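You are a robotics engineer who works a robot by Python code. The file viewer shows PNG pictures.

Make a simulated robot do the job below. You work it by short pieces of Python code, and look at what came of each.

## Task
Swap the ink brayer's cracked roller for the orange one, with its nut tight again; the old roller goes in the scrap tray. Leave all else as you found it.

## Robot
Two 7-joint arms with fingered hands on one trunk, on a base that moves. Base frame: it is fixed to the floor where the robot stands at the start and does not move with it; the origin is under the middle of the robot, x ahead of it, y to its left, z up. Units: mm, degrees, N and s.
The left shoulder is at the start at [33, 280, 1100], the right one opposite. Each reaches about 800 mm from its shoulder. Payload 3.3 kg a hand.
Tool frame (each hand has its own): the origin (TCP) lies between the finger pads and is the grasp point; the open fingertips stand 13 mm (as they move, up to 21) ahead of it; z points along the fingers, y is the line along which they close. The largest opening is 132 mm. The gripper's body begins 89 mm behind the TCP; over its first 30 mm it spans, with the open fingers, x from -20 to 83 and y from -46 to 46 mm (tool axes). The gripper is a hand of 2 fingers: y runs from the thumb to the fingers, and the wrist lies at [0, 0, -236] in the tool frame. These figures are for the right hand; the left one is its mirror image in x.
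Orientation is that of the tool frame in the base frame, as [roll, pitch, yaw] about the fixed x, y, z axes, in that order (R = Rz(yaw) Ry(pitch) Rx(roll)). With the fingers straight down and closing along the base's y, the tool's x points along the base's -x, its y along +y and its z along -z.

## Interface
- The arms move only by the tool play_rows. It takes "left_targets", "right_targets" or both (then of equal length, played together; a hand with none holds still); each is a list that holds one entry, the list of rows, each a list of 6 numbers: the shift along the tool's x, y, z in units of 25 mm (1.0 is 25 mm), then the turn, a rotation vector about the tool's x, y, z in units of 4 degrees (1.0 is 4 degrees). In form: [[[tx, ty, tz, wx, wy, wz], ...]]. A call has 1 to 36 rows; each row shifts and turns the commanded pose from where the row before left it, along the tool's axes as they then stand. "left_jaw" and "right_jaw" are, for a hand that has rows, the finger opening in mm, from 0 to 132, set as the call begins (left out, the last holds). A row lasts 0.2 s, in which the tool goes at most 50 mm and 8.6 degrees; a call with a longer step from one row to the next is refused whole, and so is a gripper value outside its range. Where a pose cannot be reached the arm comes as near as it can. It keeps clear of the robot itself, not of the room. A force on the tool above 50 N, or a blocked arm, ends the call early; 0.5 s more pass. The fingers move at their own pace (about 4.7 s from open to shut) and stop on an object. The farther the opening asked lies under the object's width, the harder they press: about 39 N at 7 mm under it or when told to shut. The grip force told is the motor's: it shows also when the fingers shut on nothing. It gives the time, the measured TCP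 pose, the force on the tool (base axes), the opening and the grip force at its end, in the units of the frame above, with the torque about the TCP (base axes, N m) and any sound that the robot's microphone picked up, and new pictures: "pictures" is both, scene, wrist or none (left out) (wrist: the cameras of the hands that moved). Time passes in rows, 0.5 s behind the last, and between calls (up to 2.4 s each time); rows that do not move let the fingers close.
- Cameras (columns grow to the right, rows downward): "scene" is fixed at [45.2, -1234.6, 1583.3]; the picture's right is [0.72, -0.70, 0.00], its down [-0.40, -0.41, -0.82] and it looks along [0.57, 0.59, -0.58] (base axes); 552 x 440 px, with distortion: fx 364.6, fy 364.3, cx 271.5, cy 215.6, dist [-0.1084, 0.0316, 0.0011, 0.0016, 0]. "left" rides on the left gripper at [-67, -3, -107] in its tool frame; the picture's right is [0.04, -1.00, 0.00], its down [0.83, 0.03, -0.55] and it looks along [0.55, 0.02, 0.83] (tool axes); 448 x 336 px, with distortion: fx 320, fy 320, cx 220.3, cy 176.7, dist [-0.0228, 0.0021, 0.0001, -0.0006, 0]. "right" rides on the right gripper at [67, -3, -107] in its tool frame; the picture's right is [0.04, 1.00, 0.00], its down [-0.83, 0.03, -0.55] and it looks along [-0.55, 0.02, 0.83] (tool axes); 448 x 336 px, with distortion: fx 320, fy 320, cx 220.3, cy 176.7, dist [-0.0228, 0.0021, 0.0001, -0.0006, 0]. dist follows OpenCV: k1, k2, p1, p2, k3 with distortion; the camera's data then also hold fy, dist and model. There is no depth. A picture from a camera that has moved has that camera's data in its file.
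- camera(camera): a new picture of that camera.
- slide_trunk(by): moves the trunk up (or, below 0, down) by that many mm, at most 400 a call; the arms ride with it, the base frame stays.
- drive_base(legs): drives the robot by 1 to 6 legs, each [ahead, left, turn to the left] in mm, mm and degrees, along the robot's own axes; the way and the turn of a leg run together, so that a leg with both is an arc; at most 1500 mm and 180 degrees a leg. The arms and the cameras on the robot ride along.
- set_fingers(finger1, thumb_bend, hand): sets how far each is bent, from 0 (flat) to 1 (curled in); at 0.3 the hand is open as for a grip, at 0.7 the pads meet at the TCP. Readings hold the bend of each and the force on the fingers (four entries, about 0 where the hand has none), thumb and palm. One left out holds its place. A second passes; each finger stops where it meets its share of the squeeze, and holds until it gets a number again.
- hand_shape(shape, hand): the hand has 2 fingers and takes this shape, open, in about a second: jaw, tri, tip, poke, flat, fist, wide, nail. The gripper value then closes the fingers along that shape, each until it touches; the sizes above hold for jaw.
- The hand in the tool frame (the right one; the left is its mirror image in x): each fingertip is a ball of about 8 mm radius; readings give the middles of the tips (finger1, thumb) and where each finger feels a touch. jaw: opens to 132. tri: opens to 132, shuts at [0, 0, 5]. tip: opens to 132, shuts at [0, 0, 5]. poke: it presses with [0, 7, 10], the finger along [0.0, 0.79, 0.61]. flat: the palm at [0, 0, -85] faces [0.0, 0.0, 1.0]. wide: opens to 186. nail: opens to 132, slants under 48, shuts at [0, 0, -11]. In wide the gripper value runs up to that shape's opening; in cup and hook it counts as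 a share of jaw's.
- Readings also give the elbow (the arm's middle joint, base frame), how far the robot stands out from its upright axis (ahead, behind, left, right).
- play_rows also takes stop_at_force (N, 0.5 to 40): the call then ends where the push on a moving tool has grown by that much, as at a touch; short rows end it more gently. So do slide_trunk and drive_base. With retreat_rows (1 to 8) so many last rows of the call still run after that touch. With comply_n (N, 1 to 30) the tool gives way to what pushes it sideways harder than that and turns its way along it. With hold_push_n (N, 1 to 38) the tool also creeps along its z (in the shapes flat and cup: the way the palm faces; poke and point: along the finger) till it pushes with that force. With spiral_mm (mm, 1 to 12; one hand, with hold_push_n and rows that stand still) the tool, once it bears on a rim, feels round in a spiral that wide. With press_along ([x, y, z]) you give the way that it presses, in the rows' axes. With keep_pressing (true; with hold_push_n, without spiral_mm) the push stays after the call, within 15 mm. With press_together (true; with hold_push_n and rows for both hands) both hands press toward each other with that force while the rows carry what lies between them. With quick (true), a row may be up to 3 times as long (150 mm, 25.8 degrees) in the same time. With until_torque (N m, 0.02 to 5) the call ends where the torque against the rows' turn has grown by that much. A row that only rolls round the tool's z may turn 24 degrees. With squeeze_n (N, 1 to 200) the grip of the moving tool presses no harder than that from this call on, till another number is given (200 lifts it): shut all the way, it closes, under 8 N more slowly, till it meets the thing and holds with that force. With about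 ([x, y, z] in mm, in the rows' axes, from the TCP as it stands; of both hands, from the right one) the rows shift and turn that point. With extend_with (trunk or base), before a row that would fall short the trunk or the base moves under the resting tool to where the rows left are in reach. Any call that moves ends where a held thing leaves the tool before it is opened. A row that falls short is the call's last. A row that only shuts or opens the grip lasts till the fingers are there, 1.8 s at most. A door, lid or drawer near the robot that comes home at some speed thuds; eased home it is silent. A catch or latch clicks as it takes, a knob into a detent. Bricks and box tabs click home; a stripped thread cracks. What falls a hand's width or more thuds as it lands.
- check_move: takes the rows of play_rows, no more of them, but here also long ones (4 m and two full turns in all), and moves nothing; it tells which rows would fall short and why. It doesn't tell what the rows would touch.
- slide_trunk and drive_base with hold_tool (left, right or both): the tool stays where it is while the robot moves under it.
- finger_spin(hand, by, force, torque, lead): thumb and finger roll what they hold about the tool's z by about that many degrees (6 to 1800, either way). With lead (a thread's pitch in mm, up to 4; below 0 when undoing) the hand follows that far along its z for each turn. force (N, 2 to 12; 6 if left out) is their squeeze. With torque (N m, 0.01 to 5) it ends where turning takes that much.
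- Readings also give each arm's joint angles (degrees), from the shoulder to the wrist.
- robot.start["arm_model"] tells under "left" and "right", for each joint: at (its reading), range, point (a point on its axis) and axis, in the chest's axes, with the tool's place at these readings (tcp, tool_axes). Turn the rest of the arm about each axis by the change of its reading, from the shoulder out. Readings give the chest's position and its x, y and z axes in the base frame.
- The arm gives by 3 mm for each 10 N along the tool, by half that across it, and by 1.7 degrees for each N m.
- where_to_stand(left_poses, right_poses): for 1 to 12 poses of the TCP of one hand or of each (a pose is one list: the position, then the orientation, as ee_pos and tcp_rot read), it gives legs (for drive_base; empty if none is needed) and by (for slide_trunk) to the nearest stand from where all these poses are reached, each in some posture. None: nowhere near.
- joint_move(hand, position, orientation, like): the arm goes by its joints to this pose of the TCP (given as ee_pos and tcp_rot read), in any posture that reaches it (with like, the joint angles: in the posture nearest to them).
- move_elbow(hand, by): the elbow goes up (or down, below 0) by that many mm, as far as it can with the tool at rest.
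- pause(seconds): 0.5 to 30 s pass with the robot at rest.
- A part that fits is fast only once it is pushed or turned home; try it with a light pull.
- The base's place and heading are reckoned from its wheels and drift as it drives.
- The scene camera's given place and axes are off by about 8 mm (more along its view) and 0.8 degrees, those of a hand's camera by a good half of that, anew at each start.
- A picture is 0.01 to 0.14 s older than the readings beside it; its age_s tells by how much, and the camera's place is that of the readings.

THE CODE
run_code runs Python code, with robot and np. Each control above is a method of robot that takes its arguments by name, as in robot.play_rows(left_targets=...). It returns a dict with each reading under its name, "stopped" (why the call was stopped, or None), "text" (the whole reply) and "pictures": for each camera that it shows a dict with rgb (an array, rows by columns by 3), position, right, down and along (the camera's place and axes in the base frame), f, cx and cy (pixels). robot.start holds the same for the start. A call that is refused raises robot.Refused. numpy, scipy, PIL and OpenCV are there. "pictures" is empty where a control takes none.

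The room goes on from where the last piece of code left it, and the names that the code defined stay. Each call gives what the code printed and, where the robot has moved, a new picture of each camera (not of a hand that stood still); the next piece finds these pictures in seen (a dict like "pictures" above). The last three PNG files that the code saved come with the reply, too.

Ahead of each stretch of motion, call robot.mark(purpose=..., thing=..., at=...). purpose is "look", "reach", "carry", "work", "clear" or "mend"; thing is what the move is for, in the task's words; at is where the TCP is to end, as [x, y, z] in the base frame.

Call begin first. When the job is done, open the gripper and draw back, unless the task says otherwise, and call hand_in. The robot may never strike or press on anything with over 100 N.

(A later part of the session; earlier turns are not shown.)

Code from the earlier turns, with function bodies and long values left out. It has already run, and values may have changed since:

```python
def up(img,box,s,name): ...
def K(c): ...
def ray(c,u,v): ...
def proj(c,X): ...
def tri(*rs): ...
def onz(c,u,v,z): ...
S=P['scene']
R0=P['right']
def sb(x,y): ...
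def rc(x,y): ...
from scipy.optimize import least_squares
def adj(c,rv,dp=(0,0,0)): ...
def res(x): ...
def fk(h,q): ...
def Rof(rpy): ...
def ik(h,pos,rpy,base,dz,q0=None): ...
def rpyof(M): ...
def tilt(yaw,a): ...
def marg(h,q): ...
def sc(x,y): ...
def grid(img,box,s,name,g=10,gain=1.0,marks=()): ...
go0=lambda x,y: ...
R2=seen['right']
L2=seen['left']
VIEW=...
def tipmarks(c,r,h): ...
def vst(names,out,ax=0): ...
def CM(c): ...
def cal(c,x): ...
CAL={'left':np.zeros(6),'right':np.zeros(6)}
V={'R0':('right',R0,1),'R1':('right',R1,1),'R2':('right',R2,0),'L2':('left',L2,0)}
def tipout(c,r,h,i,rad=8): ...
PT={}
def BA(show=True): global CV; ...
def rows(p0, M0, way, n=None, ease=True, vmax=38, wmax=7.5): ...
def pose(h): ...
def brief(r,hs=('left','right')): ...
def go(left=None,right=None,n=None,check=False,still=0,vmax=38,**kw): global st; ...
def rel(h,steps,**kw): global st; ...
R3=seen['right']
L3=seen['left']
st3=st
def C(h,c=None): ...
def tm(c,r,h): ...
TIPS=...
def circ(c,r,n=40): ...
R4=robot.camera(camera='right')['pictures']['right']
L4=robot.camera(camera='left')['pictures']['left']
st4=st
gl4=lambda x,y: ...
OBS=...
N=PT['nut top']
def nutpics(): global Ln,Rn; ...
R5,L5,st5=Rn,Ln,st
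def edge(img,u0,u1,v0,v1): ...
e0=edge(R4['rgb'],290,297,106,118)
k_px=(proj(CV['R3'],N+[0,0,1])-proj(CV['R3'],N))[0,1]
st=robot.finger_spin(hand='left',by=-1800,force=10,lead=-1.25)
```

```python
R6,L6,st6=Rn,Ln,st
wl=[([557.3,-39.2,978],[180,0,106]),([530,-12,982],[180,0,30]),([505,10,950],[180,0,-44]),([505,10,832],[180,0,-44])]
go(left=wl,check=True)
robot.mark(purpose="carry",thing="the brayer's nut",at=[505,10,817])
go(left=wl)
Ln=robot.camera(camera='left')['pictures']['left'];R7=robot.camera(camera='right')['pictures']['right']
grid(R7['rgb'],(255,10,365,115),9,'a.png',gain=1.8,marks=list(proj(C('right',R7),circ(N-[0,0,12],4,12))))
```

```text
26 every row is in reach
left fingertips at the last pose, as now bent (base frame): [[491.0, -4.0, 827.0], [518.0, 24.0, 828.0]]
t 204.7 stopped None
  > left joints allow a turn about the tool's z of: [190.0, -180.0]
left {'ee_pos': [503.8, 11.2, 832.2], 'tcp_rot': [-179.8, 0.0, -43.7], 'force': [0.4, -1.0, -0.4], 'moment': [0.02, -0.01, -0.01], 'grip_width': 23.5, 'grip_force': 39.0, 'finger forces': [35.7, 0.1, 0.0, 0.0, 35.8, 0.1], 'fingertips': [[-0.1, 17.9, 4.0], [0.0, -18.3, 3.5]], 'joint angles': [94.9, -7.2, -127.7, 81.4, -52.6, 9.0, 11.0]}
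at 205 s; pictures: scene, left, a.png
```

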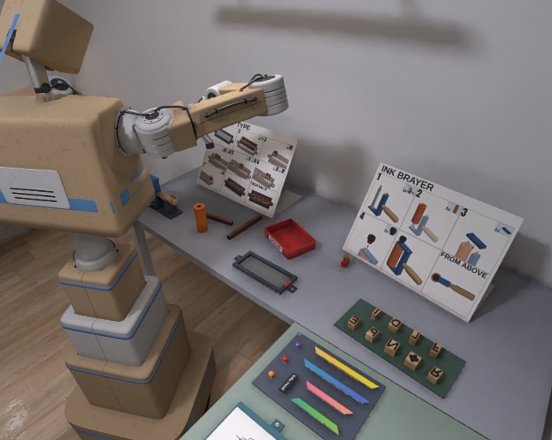

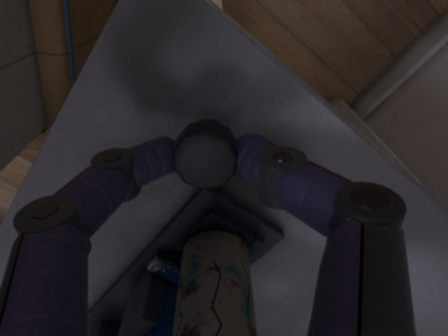

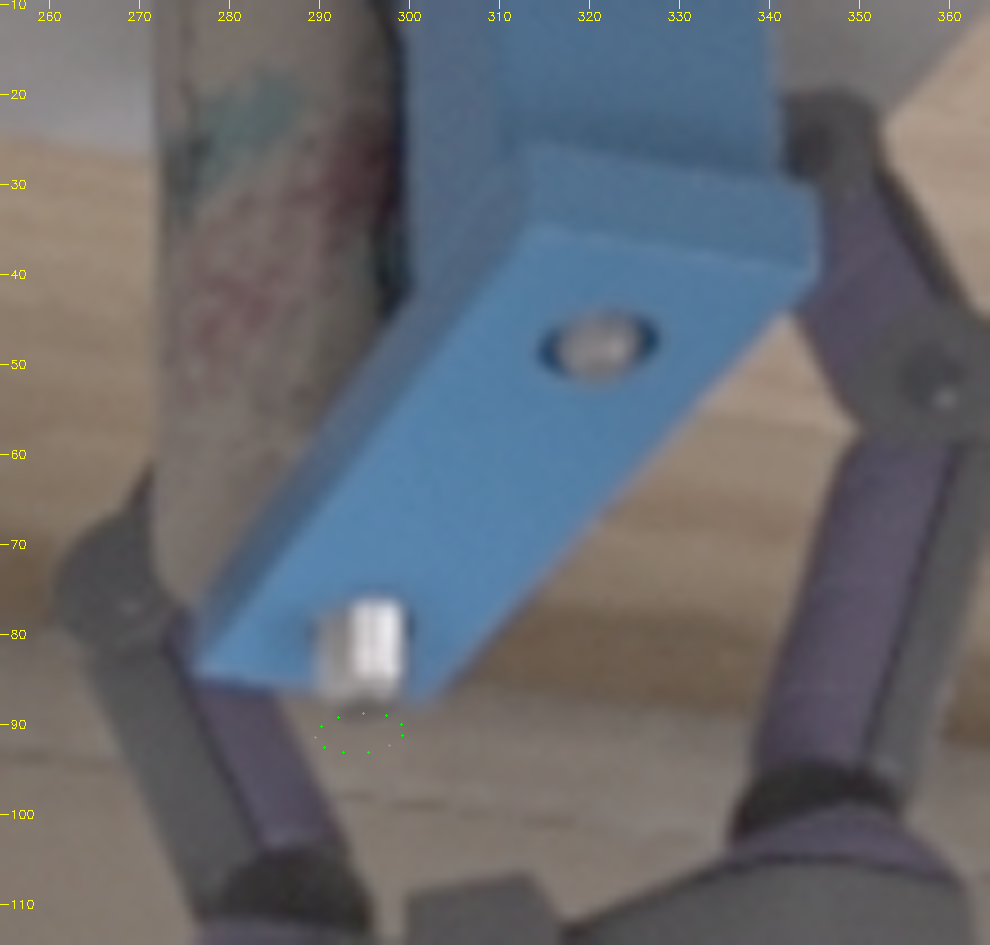

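```python
L7=Ln
robot.mark(purpose="carry",thing="the brayer's nut",at=[504,11,817])
rel('left',[[0,0,-4]]*2+[[0,0,-1.5]]*10,stop_at_force=3)
Ln=robot.camera(camera='left')['pictures']['left']
grid(L7['rgb'],(150,100,270,210),6,'a1.png',gain=2.2)
grid(Ln['rgb'],(150,100,270,210),6,'a2.png',gain=2.2)
vst(['a1.png','a2.png'],'a.png',1)
```

```text
t 206.6 stopped stopped in row 7 (left hand): the force on the tool changed by as much as was asked; the commanded pose now lies on the row's line, as far along as the tool got
  > left joints allow a turn about the tool's z of: [190.0, -180.0]
  > stopped in row 7 (left hand): the force on the tool changed by as much as was asked; the commanded pose now lies on the row's line, as far along as the tool got
left {'ee_pos': [505.1, 10.8, 818.5], 'tcp_rot': [-179.7, 0.0, -43.7], 'force': [0.6, 0.7, 2.7], 'moment': [-0.01, 0.01, 0.02], 'grip_width': 23.4, 'grip_force': 38.5, 'finger forces': [36.5, 0.0, 0.1, 0.0, 36.6, 0.0], 'fingertips': [[-0.1, 17.9, 4.0], [0.0, -18.3, 3.5]], 'joint angles': [91.3, -7.1, -126.4, 78.6, -54.2, 6.8, 8.5]}
at 207 s; pictures: scene, left, a.png
```

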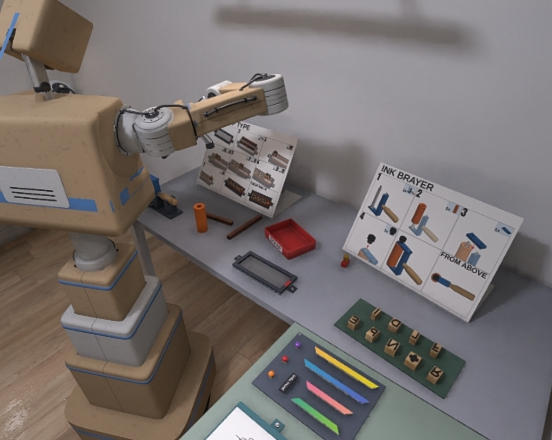

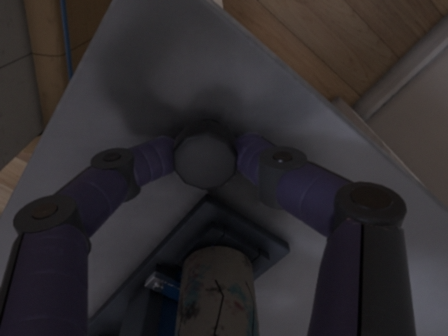

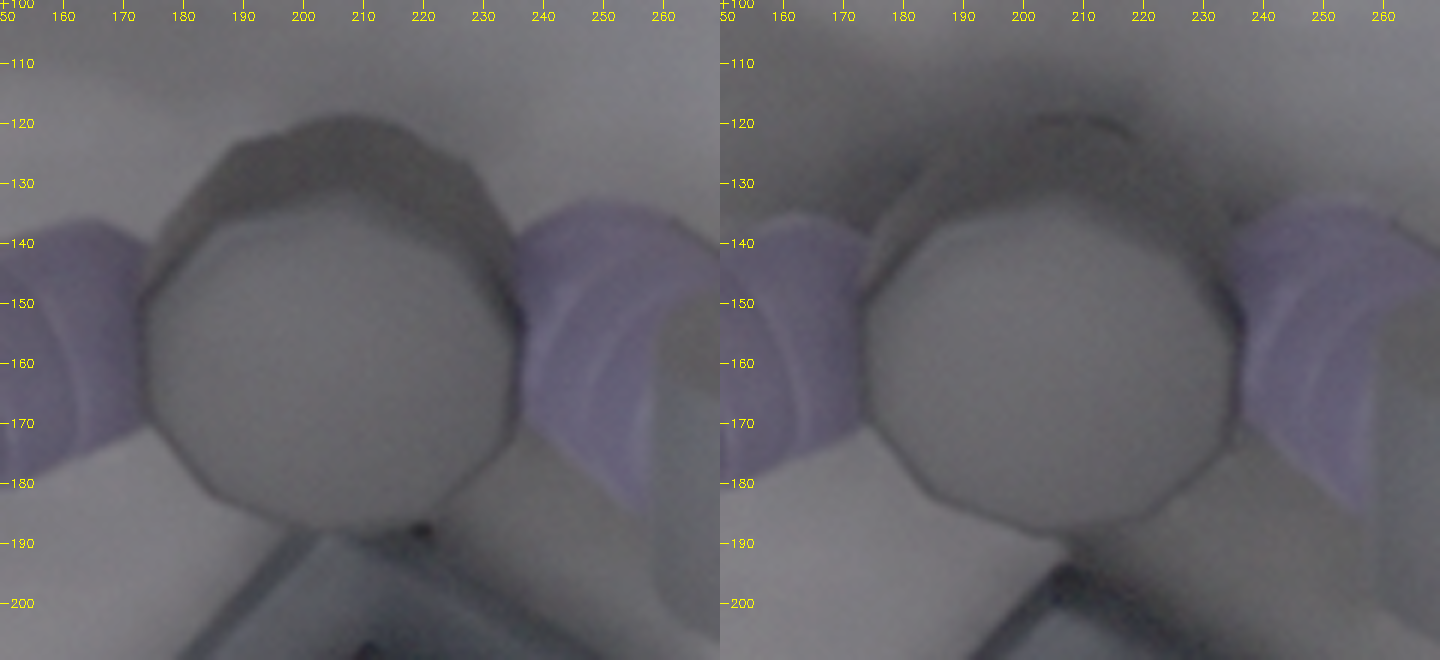

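```python
L8,st8=Ln,st
NUTP=np.array([504.6,10.8,818.3])
robot.mark(purpose="clear",thing="the brayer's nut",at=[505,11,850])
rel('left',[[0,0,0]]*3,left_jaw=40)
L9=robot.camera(camera='left')['pictures']['left']
robot.mark(purpose="reach",thing="the brayer's side plate",at=[559.2,-63.3,926.5])
go(left=[([504.7,10.8,935],[180,0,-44]),([520,-10,958],[180,0,-60]),([552,-54,958],[180,0,-84]),([559.2,-63.3,945],[180,0,-84])])
def platepics():
    global Rn,Ln
    Rn=robot.camera(camera='right')['pictures']['right'];Ln=robot.camera(camera='left')['pictures']['left']
    kk=[PT[k] for k in PT if k.startswith('p')]
    grid(Rn['rgb'],(250,5,370,125),8,'a.png',gain=1.8,marks=list(proj(C('right',Rn),kk))+tm(C('right',Rn),st,'left'))
    return grid(Ln['rgb'],(130,60,290,230),6,'b.png',gain=2,marks=list(proj(C('left',Ln),kk)))
gp=platepics()
grid(L9['rgb'],(130,100,290,210),4,'c.png',gain=2.2)
```

```text
t 207.9 stopped None
  > left joints allow a turn about the tool's z of: [190.0, -180.0]
left {'ee_pos': [505.1, 10.4, 818.3], 'tcp_rot': [-179.8, 0.1, -43.8], 'force': [-0.3, 0.0, 0.3], 'moment': [0.0, 0.03, 0.0], 'grip_width': 41.2, 'grip_force': 0.1, 'finger forces': [0.0, 0.0, 0.0, 0.0, 0.1, 0.0], 'fingertips': [[-0.5, 28.0, 5.4], [0.4, -28.5, 5.8]], 'joint angles': [91.3, -7.1, -126.4, 78.7, -54.2, 6.8, 8.6]}
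t 210.8 stopped None
  > left hand out of reach, approached as far as the arm can: row 10 (row 10: the arm would meet the robot's body; short by 6.0 mm and 2.0 degrees)
  > left joints allow a turn about the tool's z of: [0.0, -210.0]
left {'ee_pos': [548.6, -50.2, 957.3], 'tcp_rot': [180.0, 0.1, -82.3], 'force': [0.2, 0.1, -0.3], 'moment': [0.01, -0.03, 0.01], 'grip_width': 41.2, 'grip_force': 0.1, 'finger forces': [0.0, 0.0, 0.1, 0.0, 0.1, 0.1], 'fingertips': [[-0.5, 28.0, 5.4], [0.4, -28.5, 5.8]], 'joint angles': [107.2, -16.3, -113.1, 73.1, -67.5, 22.8, -27.1]}
at 211 s; pictures: scene, left, a.png, b.png, c.png
```

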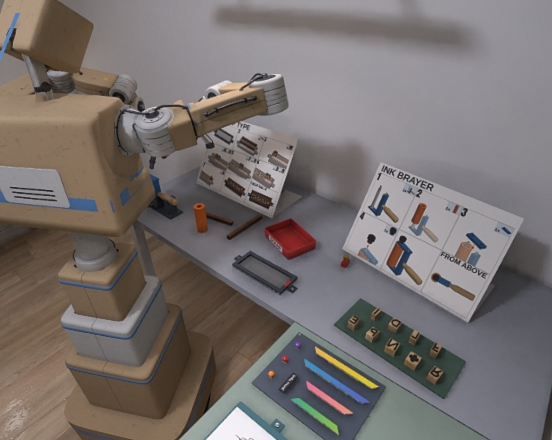

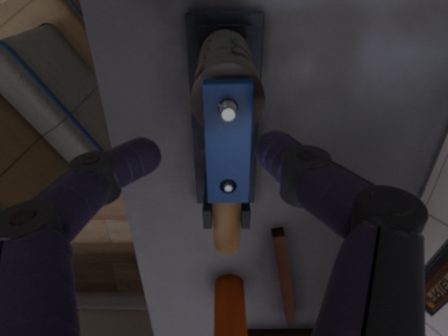

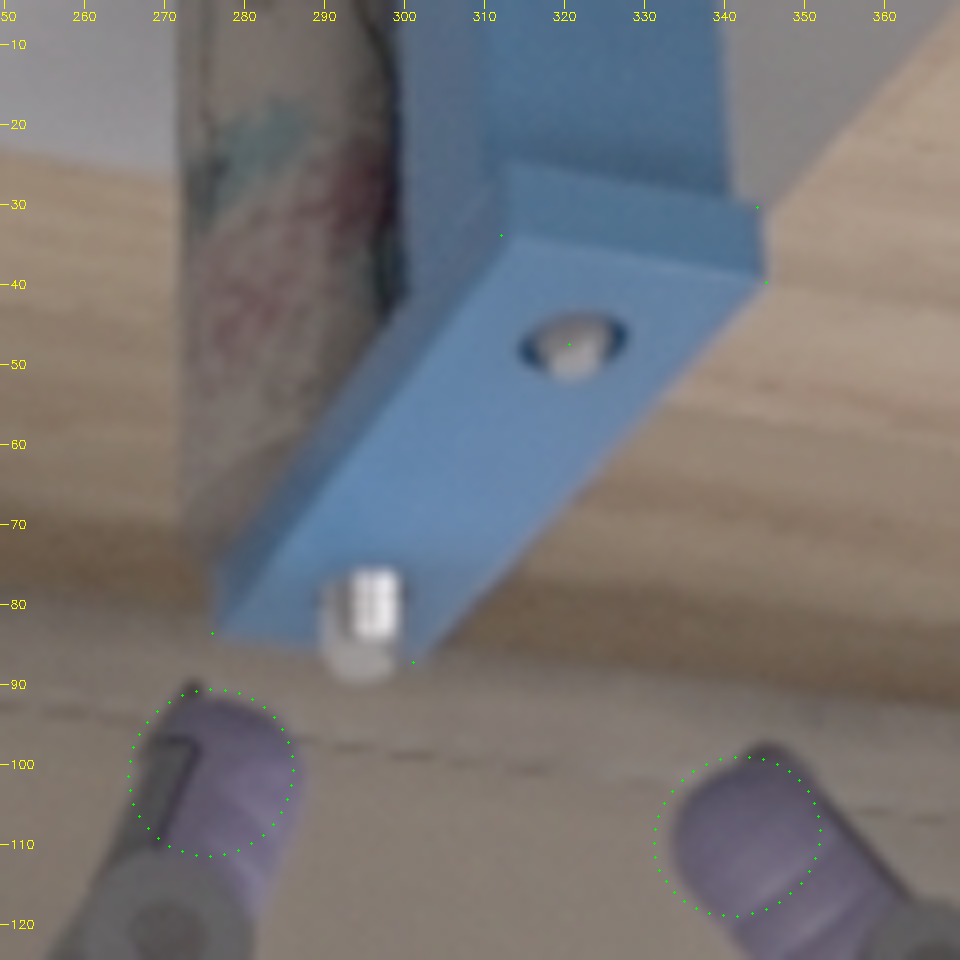

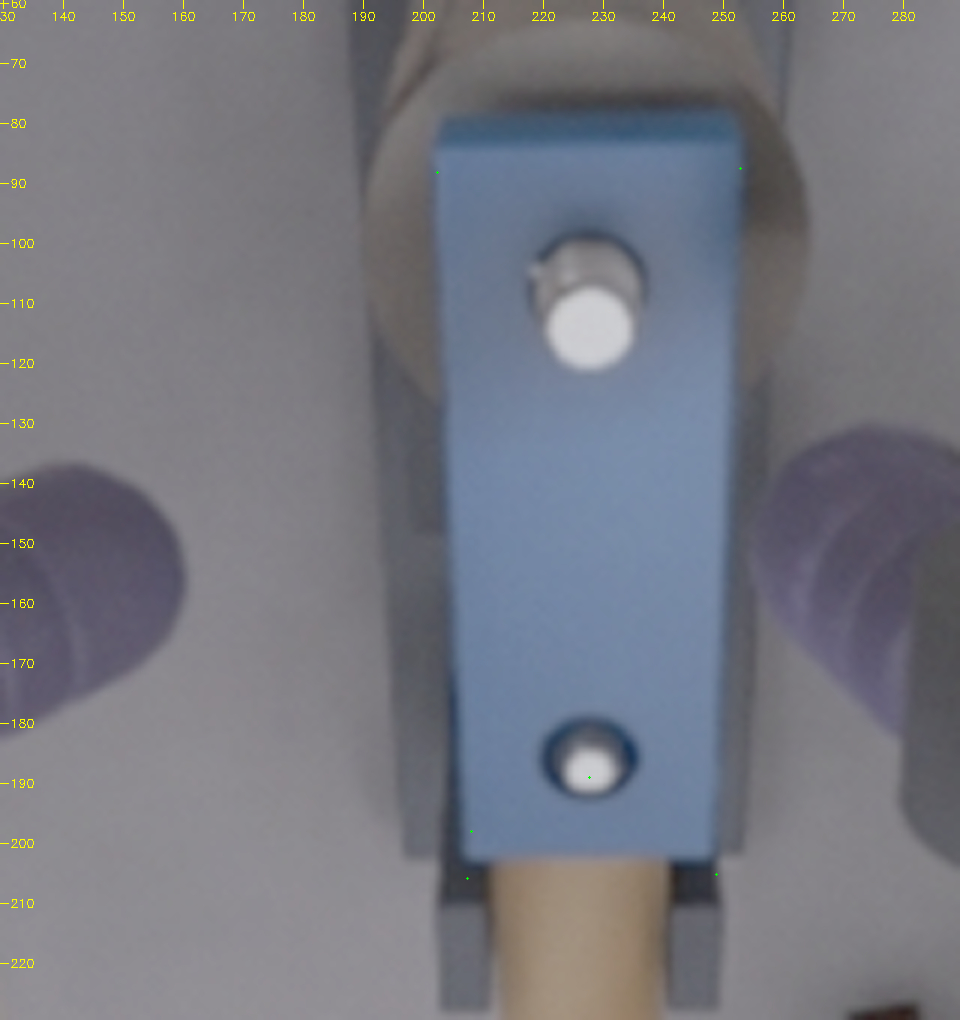

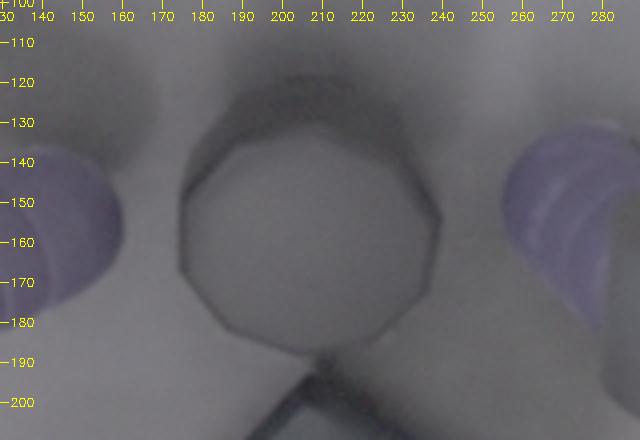

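```python
L10,R10,st10=Ln,Rn,st
print(st['text'])
tl=[([559.2,-63.3,945],[180,0,-84]),([559.2,-63.3,926],[180,0,-84]),([559.2,-63.3,950],[180,0,-84])]
go(left=tl,n=8,check=True)
go(left=tl,right=[([660,-260,1040],tilt(-75,-35))],n=8,check=True)
for p in ([559.2,-63.3,926],[558.5,-56,926],[558.5,-56,950],[558,-50,950]):
    go(left=[(p,[180,0,-84])],n=4,check=True)
```

```text
t: 210.8
left_ee_pos: [548.6, -50.2, 957.3]
left_tcp_rot: [180.0, 0.1, -82.3]
left_force: [0.2, 0.1, -0.3]
left_moment: [0.01, -0.03, 0.01]
left_grip_width: 41.2
left_grip_force: 0.1
left_shape: tip
left_bend: [0.58, 0.58]
left_finger forces: [0.0, 0.0, 0.1, 0.0, 0.1, 0.1]
left_fingertips: [[-0.5, 28.0, 5.4], [0.4, -28.5, 5.8]]
left_joint angles: [107.2, -16.3, -113.1, 73.1, -67.5, 22.8, -27.1]
left_elbow: [370.6, 50.9, 1320.0]
left hand out of reach, approached as far as the arm can: row 10 (row 10: the arm would meet the robot's body; short by 6.0 mm and 2.0 degrees)
right_ee_pos: [648.7, -151.3, 1039.7]
right_tcp_rot: [-179.8, 44.8, -74.9]
right_force: [0.6, -0.4, 0.2]
right_moment: [0.01, 0.01, 0.01]
right_grip_width: 132.0
right_grip_force: 0.0
right_shape: jaw
right_bend: [0.3, 0.3]
right_finger forces: [0.0, 0.0, 0.1, 0.0, 0.1, 0.0]
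right_fingertips: [[-0.8, 73.6, 5.1], [0.2, -73.4, 4.8]]
right_joint angles: [108.9, 57.6, -113.2, 123.5, -33.4, 6.0, -1.1]
right_elbow: [694.1, -558.8, 1296.8]
left joints allow a turn about the tool's z of: [0.0, -210.0]
trunk travel left (down, up): [-535.0, 226.0]
robot x, y, heading: [239.6, -256.5, 35.4]
stands out: [479.0, 304.0, 342.0, 583.0]
chest position: [245.8, -254.3, 1253.8]
chest axes: [[0.8128, 0.5823, -0.0166], [-0.5824, 0.8129, 0.0019], [0.0146, 0.0081, 0.9999]]
8 left hand would fall short: row 1, 2, 3 (row 1: the arm would meet the robot's body; short by 3.0 mm and 0.0 degrees; no clear posture reaches the last pose from here; it does with the base -71.0 mm ahead and -71.0 to the left; it does with the tool turned by [2.0, -15.0, 0.0] degrees about the base axes; with extend_with the robot looks for a place from which the rows are in reach)
left fingertips at the last pose, as now bent (base frame): [[532.0, -68.0, 946.0], [588.0, -62.0, 946.0]]
8 left hand would fall short: row 1, 2, 3 (row 1: the arm would meet the robot's body; short by 3.0 mm and 0.0 degrees; no clear posture reaches the last pose from here; it does with the base -71.0 mm ahead and -71.0 to the left; it does with the tool turned by [2.0, -15.0, 0.0] degrees about the base axes; with extend_with the robot looks for a place from which the rows are in reach)
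left fingertips at the last pose, as now bent (base frame): [[532.0, -68.0, 946.0], [588.0, -62.0, 946.0]]
right fingertips at the last pose, as now bent (base frame): [[588.0, -277.0, 1036.0], [731.0, -238.0, 1036.0]]
4 left hand would fall short: row 1, 2, 3, 4 (row 1: the arm would meet the robot's body; short by 8.0 mm and 0.0 degrees; the last pose is in reach with the trunk moved by -400.0 mm; with extend_with the robot looks for a place from which the rows are in reach)
left fingertips at the last pose, as now bent (base frame): [[532.0, -68.0, 922.0], [588.0, -62.0, 922.0]]
4 left hand would fall short: row 3, 4 (row 3: the arm would meet the robot's body; short by 9.0 mm and 0.0 degrees; the last pose is in reach with the trunk moved by -400.0 mm; with extend_with the robot looks for a place from which the rows are in reach)
left fingertips at the last pose, as now bent (base frame): [[532.0, -61.0, 922.0], [587.0, -55.0, 922.0]]
4 left hand would fall short: row 3 (row 3: the arm would meet the robot's body; short by 4.0 mm and 0.0 degrees; no clear posture reaches the last pose from here; it does with the base 100.0 mm ahead and 0.0 to the left; it does with the tool turned by [2.0, -15.0, 0.0] degrees about the base axes; with extend_with the robot looks for a place from which the rows are in reach)
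left fingertips at the last pose, as now bent (base frame): [[532.0, -61.0, 946.0], [587.0, -55.0, 946.0]]
4 every row is in reach
left fingertips at the last pose, as now bent (base frame): [[531.0, -55.0, 946.0], [587.0, -49.0, 946.0]]
at 211 s; pictures: scene
```

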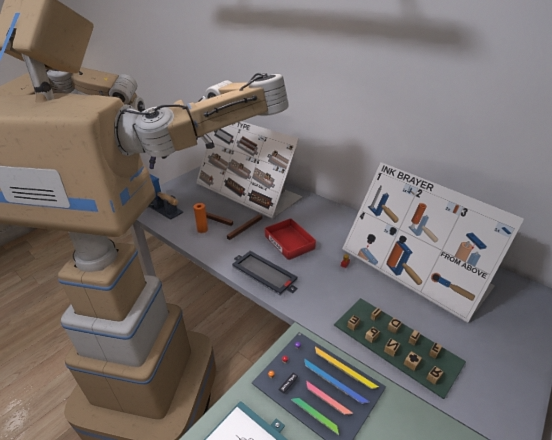

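```python
ML=Rof(tilt(-84,15));GC=np.array([559.1,-63.2,921.3]);PG=GC-5.2*ML[:,2];print(PG)
tl=[(PG+[0,0,22],ML),(PG,ML)]
a=rows(*pose('left'),tl,7)
t=robot.check_move(left_targets=[a+rows(PG,ML,[(PG+[0,0,35],ML),([520,110,1000],ML)],10)])['text'];print(t)
if 'fall short' not in t:
    robot.mark(purpose="reach",thing="the brayer's side plate",at=[float(v) for v in PG])
    go(left=tl,n=7,left_jaw=36,stop_at_force=6)
    gp=platepics()
```

```text
[558.96 -61.86 926.32]
every row is in reach
left fingertips at the last pose, as now bent (base frame): [[492.0, 103.0, 995.0], [548.0, 110.0, 995.0]]
t 213.0 stopped None
  > left joints allow a turn about the tool's z of: [140.0, -220.0]
left {'ee_pos': [560.0, -64.2, 926.9], 'tcp_rot': [179.9, -15.2, -83.8], 'force': [-0.5, 0.1, -0.7], 'moment': [0.01, 0.02, 0.01], 'grip_width': 35.4, 'grip_force': 0.1, 'finger forces': [0.1, 0.0, 0.0, 0.1, 0.0, 0.0], 'fingertips': [[-1.0, 26.2, 4.8], [0.5, -26.0, 4.8]], 'joint angles': [98.6, -7.8, -112.0, 72.0, -57.3, 23.3, -34.6]}
at 213 s; pictures: scene, left, a.png, b.png
```

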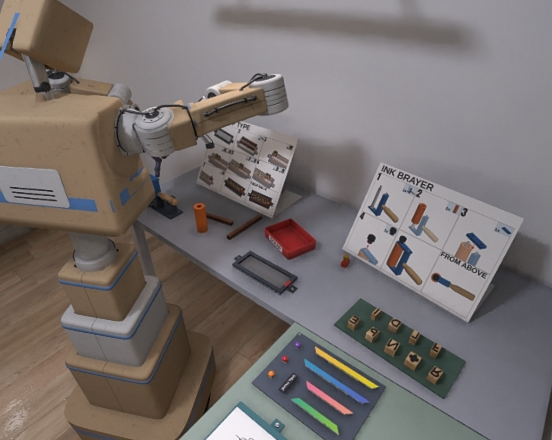

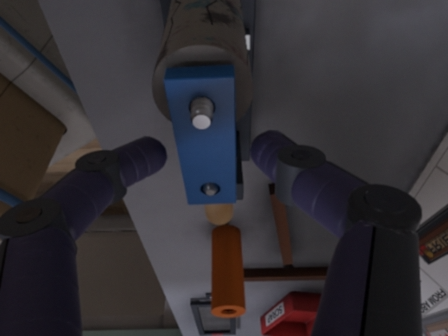

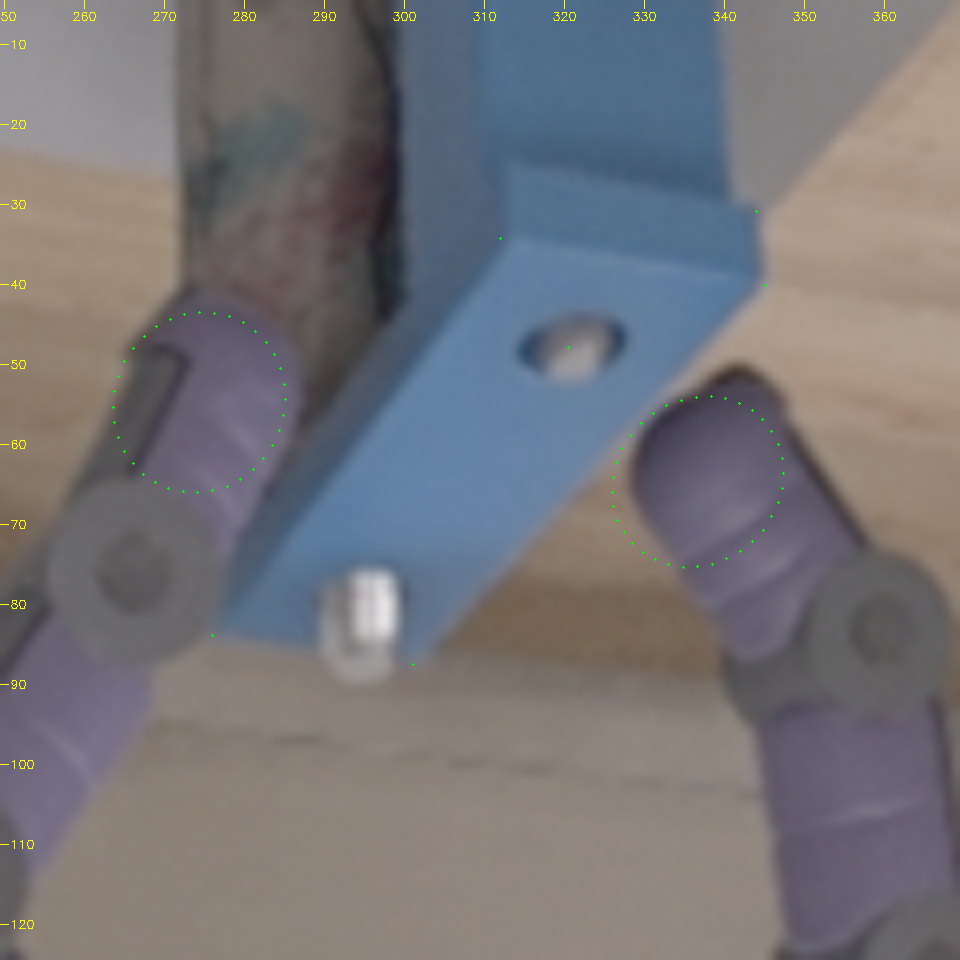

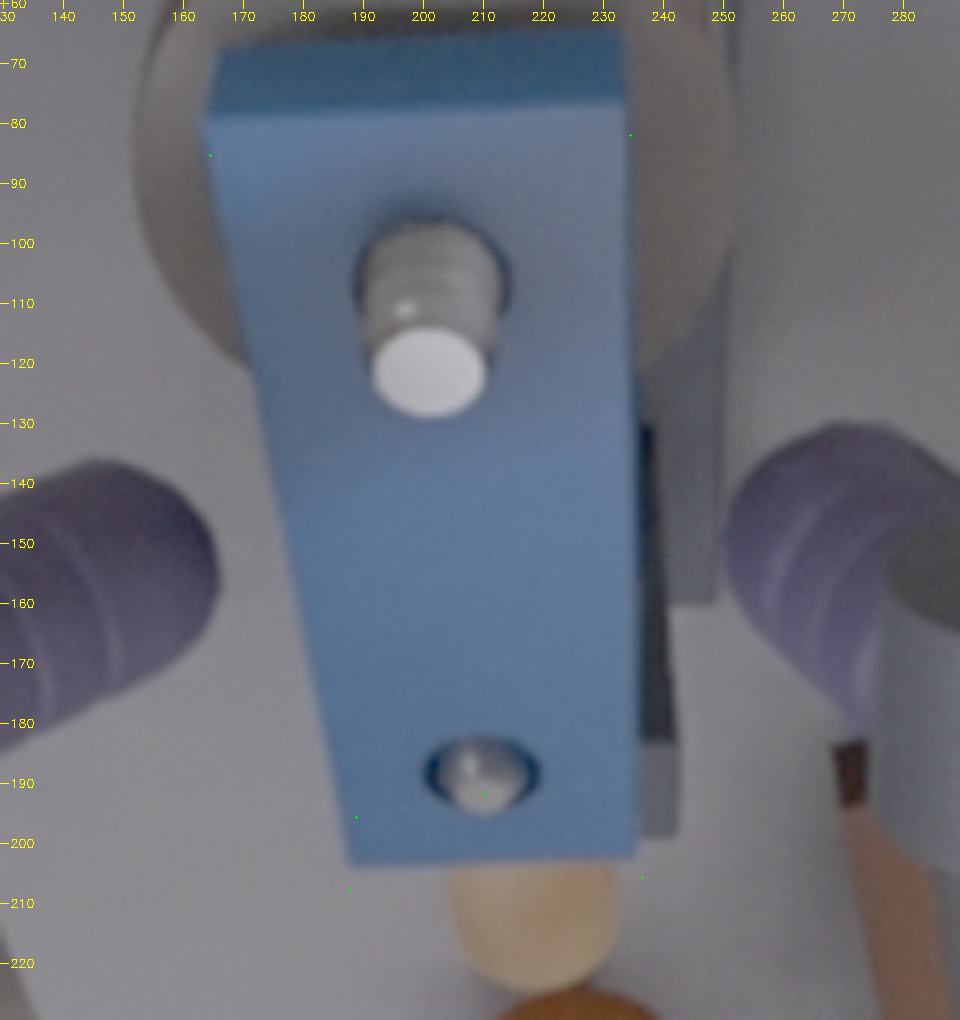

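```python
L11,R11,st11=Ln,Rn,st
V['L10']=('left',L10,0);V['L11']=('left',L11,0);V['R11']=('right',R11,0);V['L5']=('left',L5,0)
ga=lambda x,y:(250+(x+.5)/8-.5,5+(y+.5)/8-.5)
OBS+=[('L10','pin hole',gp(590,757)),('L10','plate far -y',gp(714,859)),('L10','plate near -y',gp(463,860)),('L10','plate near +y',gp(433,148)),('L10','plate far +y',gp(744,142)),('L10','axle top',gp(589,328)),('L10','axle hole',gp(587,283)),
('L11','pin hole',gp(482,773)),('L11','plate far -y',gp(636,857)),('L11','plate near -y',gp(348,868)),('L11','plate near +y',gp(203,118)),('L11','plate far +y',gp(629,103)),('L11','axle top',gp(429,372)),('L11','axle hole',gp(432,282)),('L11','orange top',(227.7,310.7)),
('R11','pin hole',ga(573,346)),('R11','plate far -y',ga(512,237)),('R11','plate near -y',ga(767,281)),('R11','plate near -y low',ga(762,208)),('R11','plate far +y',ga(212,636)),('R11','plate near +y',ga(423,664)),('R11','axle top',ga(358,666)),
('L5','pin hole',(201.7,27.3))]
import inspect
def BA(show=True):
    names=sorted({k for v,k,p in OBS if sum(1 for o in OBS if o[1]==k)>1});vs=list(V)
    x0=np.r_[CAL['left'],CAL['right'],np.zeros(4),np.zeros(6*len(vs)),np.concatenate([PT[k] if k in PT else tri(*[ray(V[v][1],*p) for v,kk,p in OBS if kk==k])[0] for k in names])]
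    n0=16+6*len(vs)
    def cams(x):
        C={}
        for i,v in enumerate(vs):
            h,c,pre=V[v];c=cal(c,x[:6] if h=='left' else x[6:12]);e=x[16+6*i:22+6*i];c=adj(c,np.radians(e[:3]),e[3:])
            if pre:
                M=Rof([0,0,x[14]]);o=np.array([557,-37,0.]);c=adj(c,[0,0,np.radians(x[14])],M@(c['position']-o)+o-c['position']+[x[12],x[13],0])
            C[v]=c
        return C
    def f(x):
        C=cams(x);X=dict(zip(names,x[n0:].reshape(-1,3)));rr=[]
        for v in vs:
            o=[(X[k],p) for vv,k,p in OBS if vv==v and k in X]
            if o: rr+=list(((proj(C[v],[a for a,b in o])-np.array([b for a,b in o]))/0.6).ravel())
        for h,c,rd,i,w,val in TIPS:
            o=tipout(cal(c,x[:6] if h=='left' else x[6:12]),rd,h,i,8+x[15])
            rr.append(({'u+':o[:,0].max(),'u-':o[:,0].min(),'v-':o[:,1].min()}[w]-val)/4)
        sg=np.array([.35,.35,.35,4,4,7])
        return np.r_[rr,x[:6]/sg,x[6:12]/sg,x[12:16]/[8,8,1,.4],(x[16:n0].reshape(-1,6)/[.1,.1,.1,.8,.8,.8]).ravel()]
    s=least_squares(f,x0,loss='soft_l1',f_scale=2,max_nfev=20);x=s.x
    CAL['left']=x[:6];CAL['right']=x[6:12];PT.update(zip(names,x[n0:].reshape(-1,3)))
    global CV;CV=cams(x)
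    if show:
        sd=np.sqrt(np.diag(np.linalg.inv(s.jac.T@s.jac)))
        print('cost',round(s.cost,1),'L',x[:6],'R',x[6:12],'drift,rad',x[12:16])
        for i,k in enumerate(names): print(k,PT[k],sd[n0+3*i:n0+3*i+3],max(round(float(np.linalg.norm(proj(CV[v],PT[k])[0]-p)),1) for v,kk,p in OBS if kk==k))
        print({v:x[19+6*i:22+6*i] for i,v in enumerate(vs)})
TIPS+=[('left',L11,st11,0,'u+',166.5),('left',L11,st11,0,'v-',136.3),('left',L11,st11,1,'u-',250),('left',L11,st11,1,'v-',130.3),
('left',L4,st4,0,'u+',165.7),('left',L4,st4,0,'v-',136),('left',L4,st4,1,'u-',250.7),('left',L4,st4,1,'v-',130.7),
('left',L5,st5,0,'u+',169),('left',L5,st5,0,'v-',135.5),('left',L5,st5,1,'u-',246.3),('left',L5,st5,1,'v-',130.3)]
BA()
for k,(a,b) in {'finger1':((338.8,63.3),(147,155.3)),'thumb':((276.3,53),(269.5,149.7))}.items():
    X,e=tri(ray(CV['R11'],*a),ray(CV['L11'],*b));print(k,X,e,pose('left')[1].T@(X-pose('left')[0]))
gt=grid(L11['rgb'],(195,265,335,336),8,'a.png',gain=2)
```

```text
cost 29.7 L [ 0.18  0.2   0.17  5.17  3.94 -5.38] R [ 0.15  0.06 -0.12 -3.01 -4.59 10.9 ] drift,rad [-1.4   0.25 -0.18  0.11]
axle hole [556.59 -39.08 925.31] [0.44 0.87 1.58] 0.2
axle top [556.67 -39.91 932.66] [0.44 0.55 1.09] 0.5
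card l [766.67 -36.77 802.77] [2.08 1.58 2.8 ] 0.6
nut top [556.74 -40.03 947.21] [0.44 0.5  1.03] 0.4
orange top [ 591.51 -327.81  898.27] [1.32 1.87 1.58] 0.5
pin hole [561.56 -85.72 924.63] [0.45 0.52 0.99] 0.4
plate far +y [567.26 -26.94 924.52] [0.44 0.5  1.09] 0.5
plate far -y [574.99 -96.51 924.34] [0.49 0.57 0.99] 1.7
plate near +y [543.6  -29.46 924.53] [0.43 0.49 1.07] 0.9
plate near -y [550.96 -98.92 924.47] [0.49 0.57 0.99] 1.1
plate near -y low [551.1  -98.67 917.13] [0.6  0.65 1.05] 0.3
stand near +y [524.12 -14.09 799.92] [0.73 0.74 1.73] 0.5
stand near -y [ 541.74 -192.82  802.66] [1.08 1.2  1.89] 0.7
stick [ 631.43 -227.27  797.59] [5.13 1.65 5.8 ] 0.0
table corner [439.18  48.99 793.49] [1.08 1.14 1.96] 0.5
{'R0': array([-0.05, -0.08, -0.03]), 'R1': array([ 0.04,  0.08, -0.  ]), 'R2': array([-0.33,  0.03,  0.09]), 'L2': array([ 0.18,  0.17, -0.19]), 'R3': array([ 0.22, -0.04,  0.06]), 'L3': array([-0.34,  0.54, -0.29]), 'L4': array([ 0.04,  1.03, -0.11]), 'L10': array([ 0.02, -0.93,  0.12]), 'L11': array([-0.04, -0.68,  0.45]), 'R11': array([ 0.28,  0.24, -0.04]), 'L5': array([-0.03, -0.35, -0.05])}
finger1 [533.82 -68.71 921.3 ] [0.1, 0.1] [ 0.13 26.5   5.88]
thumb [585.85 -63.41 920.64] [0.4, 0.4] [  0.3  -25.79   6.52]
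at 213 s; pictures: a.png
```

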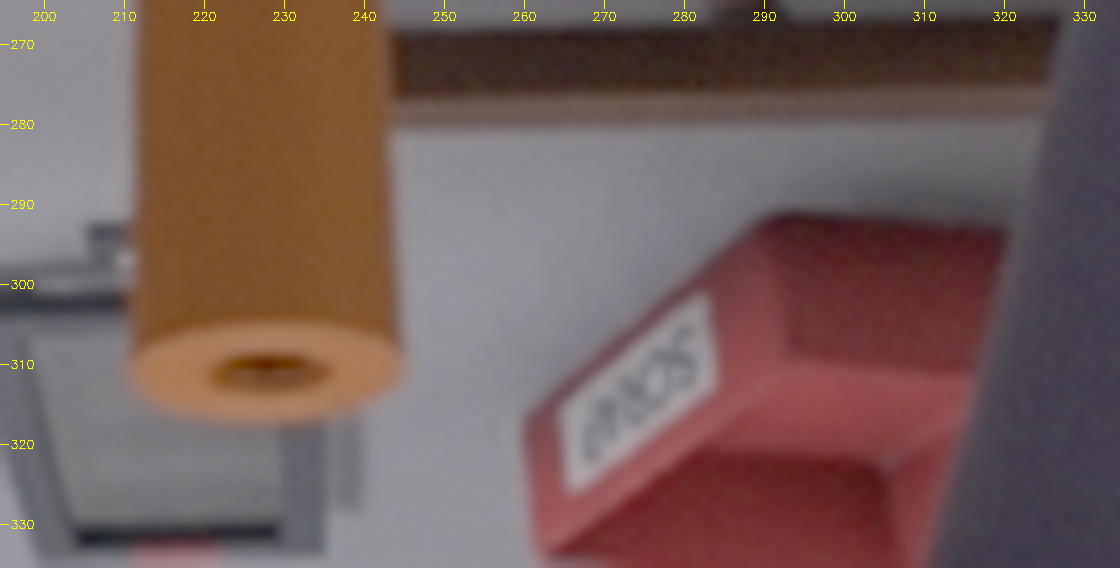

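```python
robot.mark(purpose="work",thing="the brayer's side plate",at=[559.7,-64.2,952])
rel('left',[[0,0,0]]*2,left_jaw=0,squeeze_n=25)
L12=robot.camera(camera='left')['pictures']['left'];R12=robot.camera(camera='right')['pictures']['right'];st12=st
def relM(h,M,steps,**kw):
    global st
    rw=[[float(a) for a in np.r_[M.T@np.array(d,float)/25,0,0,0]] for d in steps]
    st=robot.play_rows(**{h+'_targets':[rw]},**kw);brief(st,[h]);return st
if 18<st['left_grip_width']<26:
    relM('left',ML,[[0,0,2],[0,0,3]]+[[0,0,4]]*5,stop_at_force=10)
gp=platepics()
grid(L12['rgb'],(130,60,290,230),6,'c.png',gain=2)
```

```text
t 214.5 stopped None
  > left joints allow a turn about the tool's z of: [140.0, -220.0]
left {'ee_pos': [560.1, -64.1, 927.2], 'tcp_rot': [179.9, -15.2, -83.8], 'force': [0.2, -0.6, -0.1], 'moment': [0.0, 0.0, -0.02], 'grip_width': 20.8, 'grip_force': 25.1, 'finger forces': [22.2, 0.0, 0.0, 0.0, 22.5, 0.1], 'fingertips': [[0.1, 19.1, 3.8], [0.1, -14.9, 3.5]], 'joint angles': [98.6, -7.7, -112.0, 72.0, -57.3, 23.3, -34.6]}
t 216.3 stopped None
  > left joints allow a turn about the tool's z of: [150.0, -220.0]
left {'ee_pos': [559.1, -64.9, 953.2], 'tcp_rot': [179.9, -15.2, -83.8], 'force': [0.8, 0.1, -0.1], 'moment': [0.02, 0.01, 0.0], 'grip_width': 20.8, 'grip_force': 25.5, 'finger forces': [22.4, 0.0, 0.1, 0.0, 22.2, 0.0], 'fingertips': [[0.1, 19.1, 3.8], [0.1, -14.9, 3.5]], 'joint angles': [101.7, -7.1, -110.0, 73.3, -59.3, 25.2, -33.7]}
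at 216 s; pictures: scene, left, a.png, b.png, c.png
```

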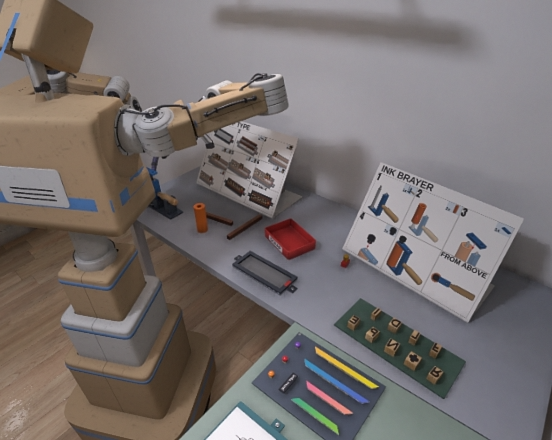

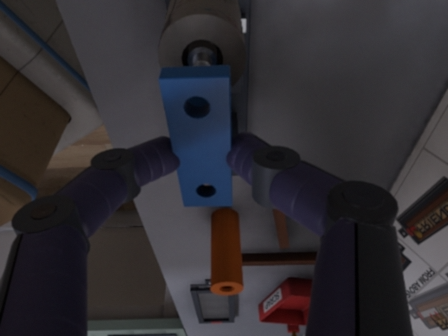

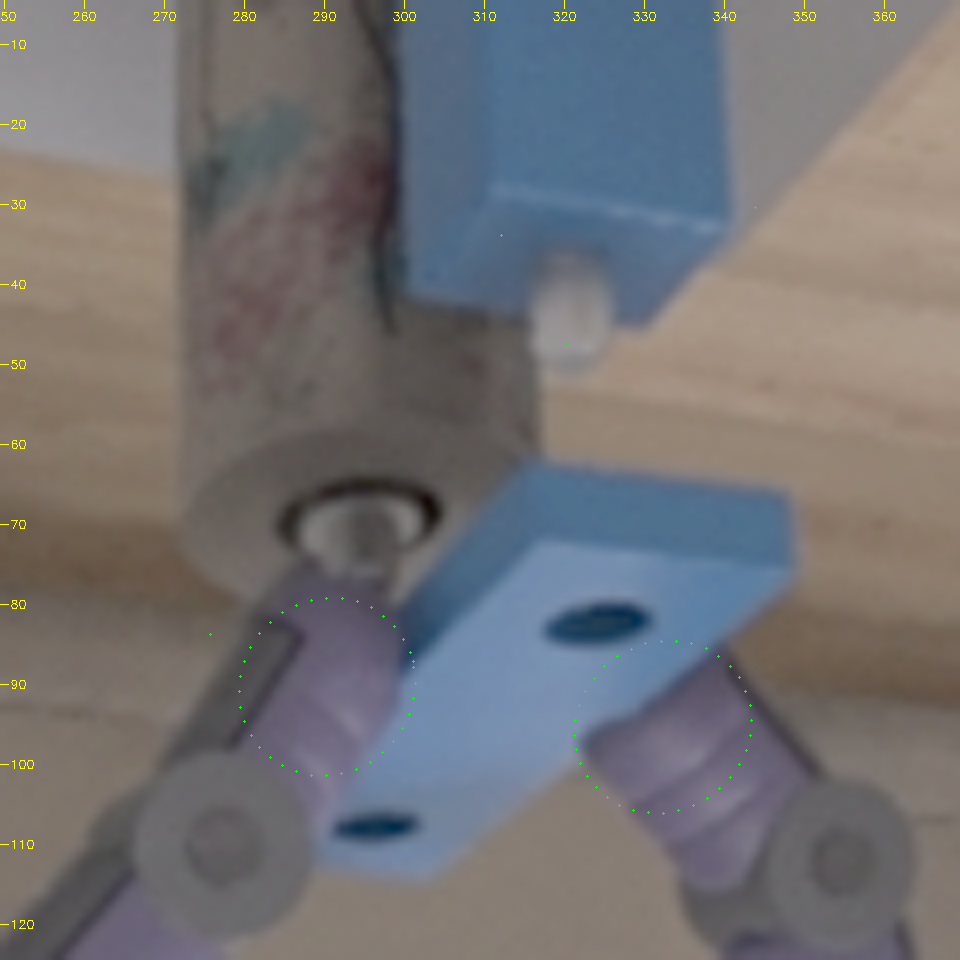

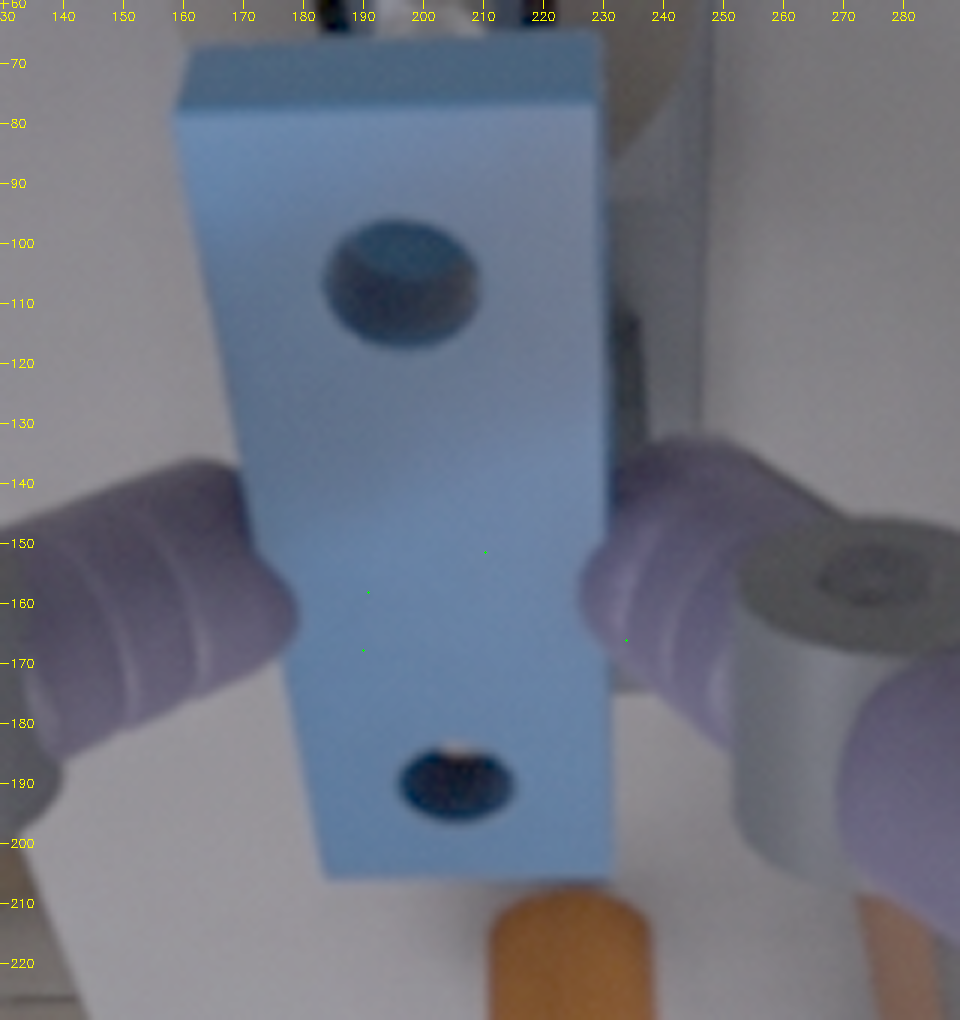

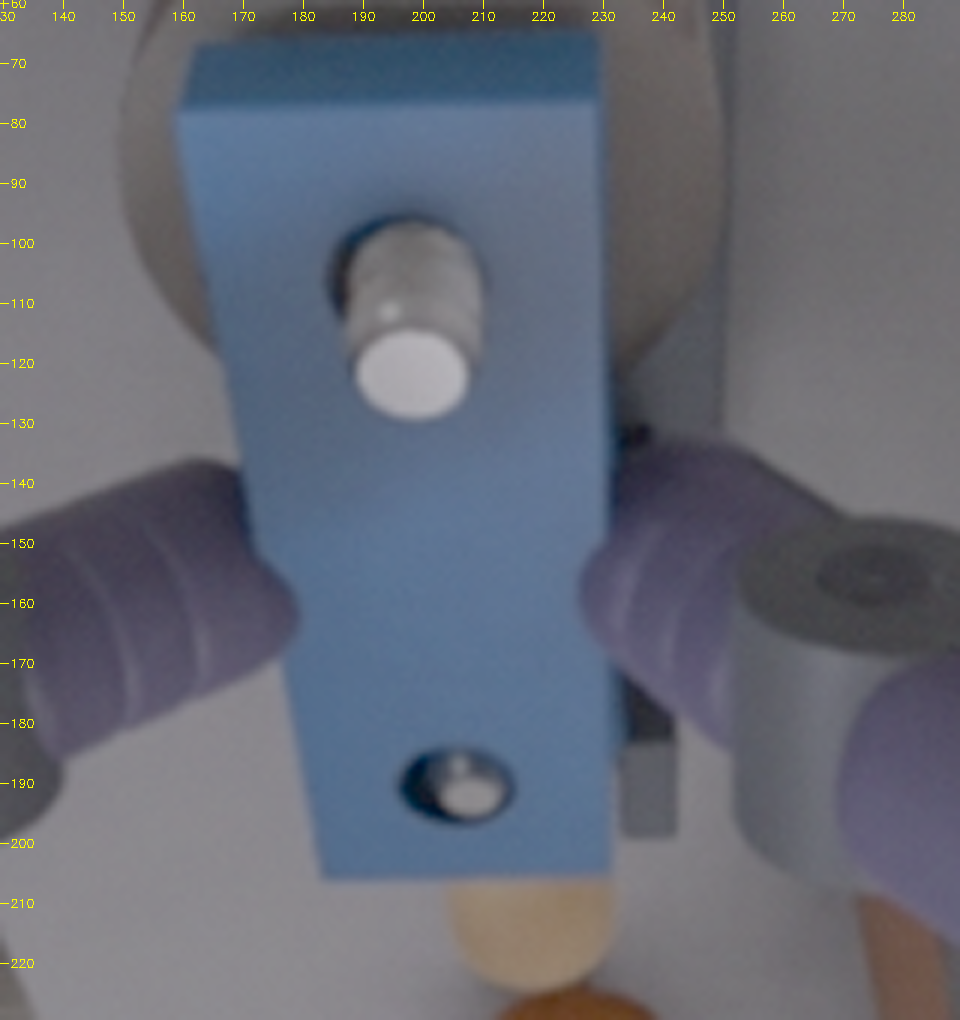

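```python
L13,R13,st13=Ln,Rn,st
# register the scene camera on the measured points
sp={'nut top':(146.3,169.7),'orange top':(198.6,205.6),'table corner':sb(37,333),'card l':sb(433,215),'stand near -y':(170.2,218.2),'stand near +y':(142.7,201.8)}
def res2(x):
    c=adj(S,np.radians(x[:3]),x[3:])
    r=list((proj(c,[[370.5,-246,1016],[370.5,-99,1016]])-np.array([[118.3,192.0],[99.4,175.8]])).ravel()/0.6)
    r+=list((proj(c,[PT[k] for k in sp])-np.array(list(sp.values()))).ravel()/0.7)
    return np.r_[r,x[:3]/0.6,x[3:]/8]
s=least_squares(res2,np.ones(6)*.01);print(s.x,s.fun);S3=adj(S,np.radians(s.x[:3]),s.x[3:])
gs=lambda x,y:(250+(x+.5)/12-.5,205+(y+.5)/12-.5)
print('l top',tri(ray(S3,*gs(172,272)),ray(CV['L11'],*gt(790,362))),'l bot',tri(ray(S3,*gs(180,372)),ray(CV['L11'],*gt(775,210))),'near bot',tri(ray(S3,*gs(465,662)),ray(CV['L11'],*gt(524,415))),'near top',tri(ray(S3,*gs(458,565)),ray(CV['L11'],*gt(538,560))))
TR=np.array([onz(S3,*gs(*p),830) for p in[(172,272),(487,157),(797,420),(458,565)]]);print(TR,TR.mean(0),[np.linalg.norm(TR[i]-TR[i-1]) for i in range(4)])
d=TR[2]+TR[3]-TR[0]-TR[1];print(np.degrees(np.arctan2(d[1],d[0])))
print('card r',onz(S3,*sb(808,390),797),onz(CV['R1'],75,253,797),'card top r',tri(ray(S3,298,139),(onz(CV['R1'],75,253,797),np.array([np.sin(.3),.03,np.cos(.3)]))))
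# roller sizes
O=PT['orange top'];print('orange dia',np.linalg.norm(onz(CV['L11'],*gt(128,372),O[2])-onz(CV['L11'],*gt(407,368),O[2])))
cR=CV['R11'];A=PT['axle top']
for z in(913,915,917): print(z,onz(cR,*ga(360,520),z))
grid(R0['rgb'],(40,195,130,305),9,'a.png',gain=1.3,marks=proj(CV['R0'],circ(O,19)+circ(O-[0,0,100],19)+circ(O,8,16)))
grid(L13['rgb'],(150,0,260,90),9,'b.png',gain=2,marks=proj(C('left',L13),circ([555.8,-40,915],19)))
```

```text
[ 0.27  0.34 -0.11 10.72 -2.21 -5.48] [ 1.19 -0.12  1.02 -0.16 -0.78 -0.91 -0.06  0.62 -0.64 -0.18 -0.48 -0.77
 -0.7   0.55 -0.07  1.01  0.45  0.56 -0.19  1.34 -0.28 -0.68]
l top (array([ 720.93, -510.58,  835.44]), [1.6, 1.6]) l bot (array([ 722.48, -512.32,  801.14]), [0.3, 0.3]) near bot (array([ 690.73, -654.12,  799.85]), [1.2, 1.2]) near top (array([ 689.64, -652.8 ,  834.84]), [0.2, 0.2])
[[ 728.   -504.2   830.  ]
 [ 832.37 -528.77  830.  ]
 [ 802.2  -672.69  830.  ]
 [ 693.52 -649.09  830.  ]] [ 764.02 -588.69  830.  ] [np.float64(148.93125369107736), np.float64(107.22537930475343), np.float64(147.05234981539596), np.float64(111.21103137823279)]
-102.61767263380396
card r [ 817.34 -448.08  797.  ] [ 818.08 -461.55  797.  ] card top r (array([ 915.57, -462.53, 1085.31]), [12.9, 12.9])
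orange dia 38.38119384778546
913 [554.33 -36.1  913.  ]
915 [556.07 -39.08 915.  ]
917 [557.8  -42.07 917.  ]
at 216 s; pictures: a.png, b.png
```

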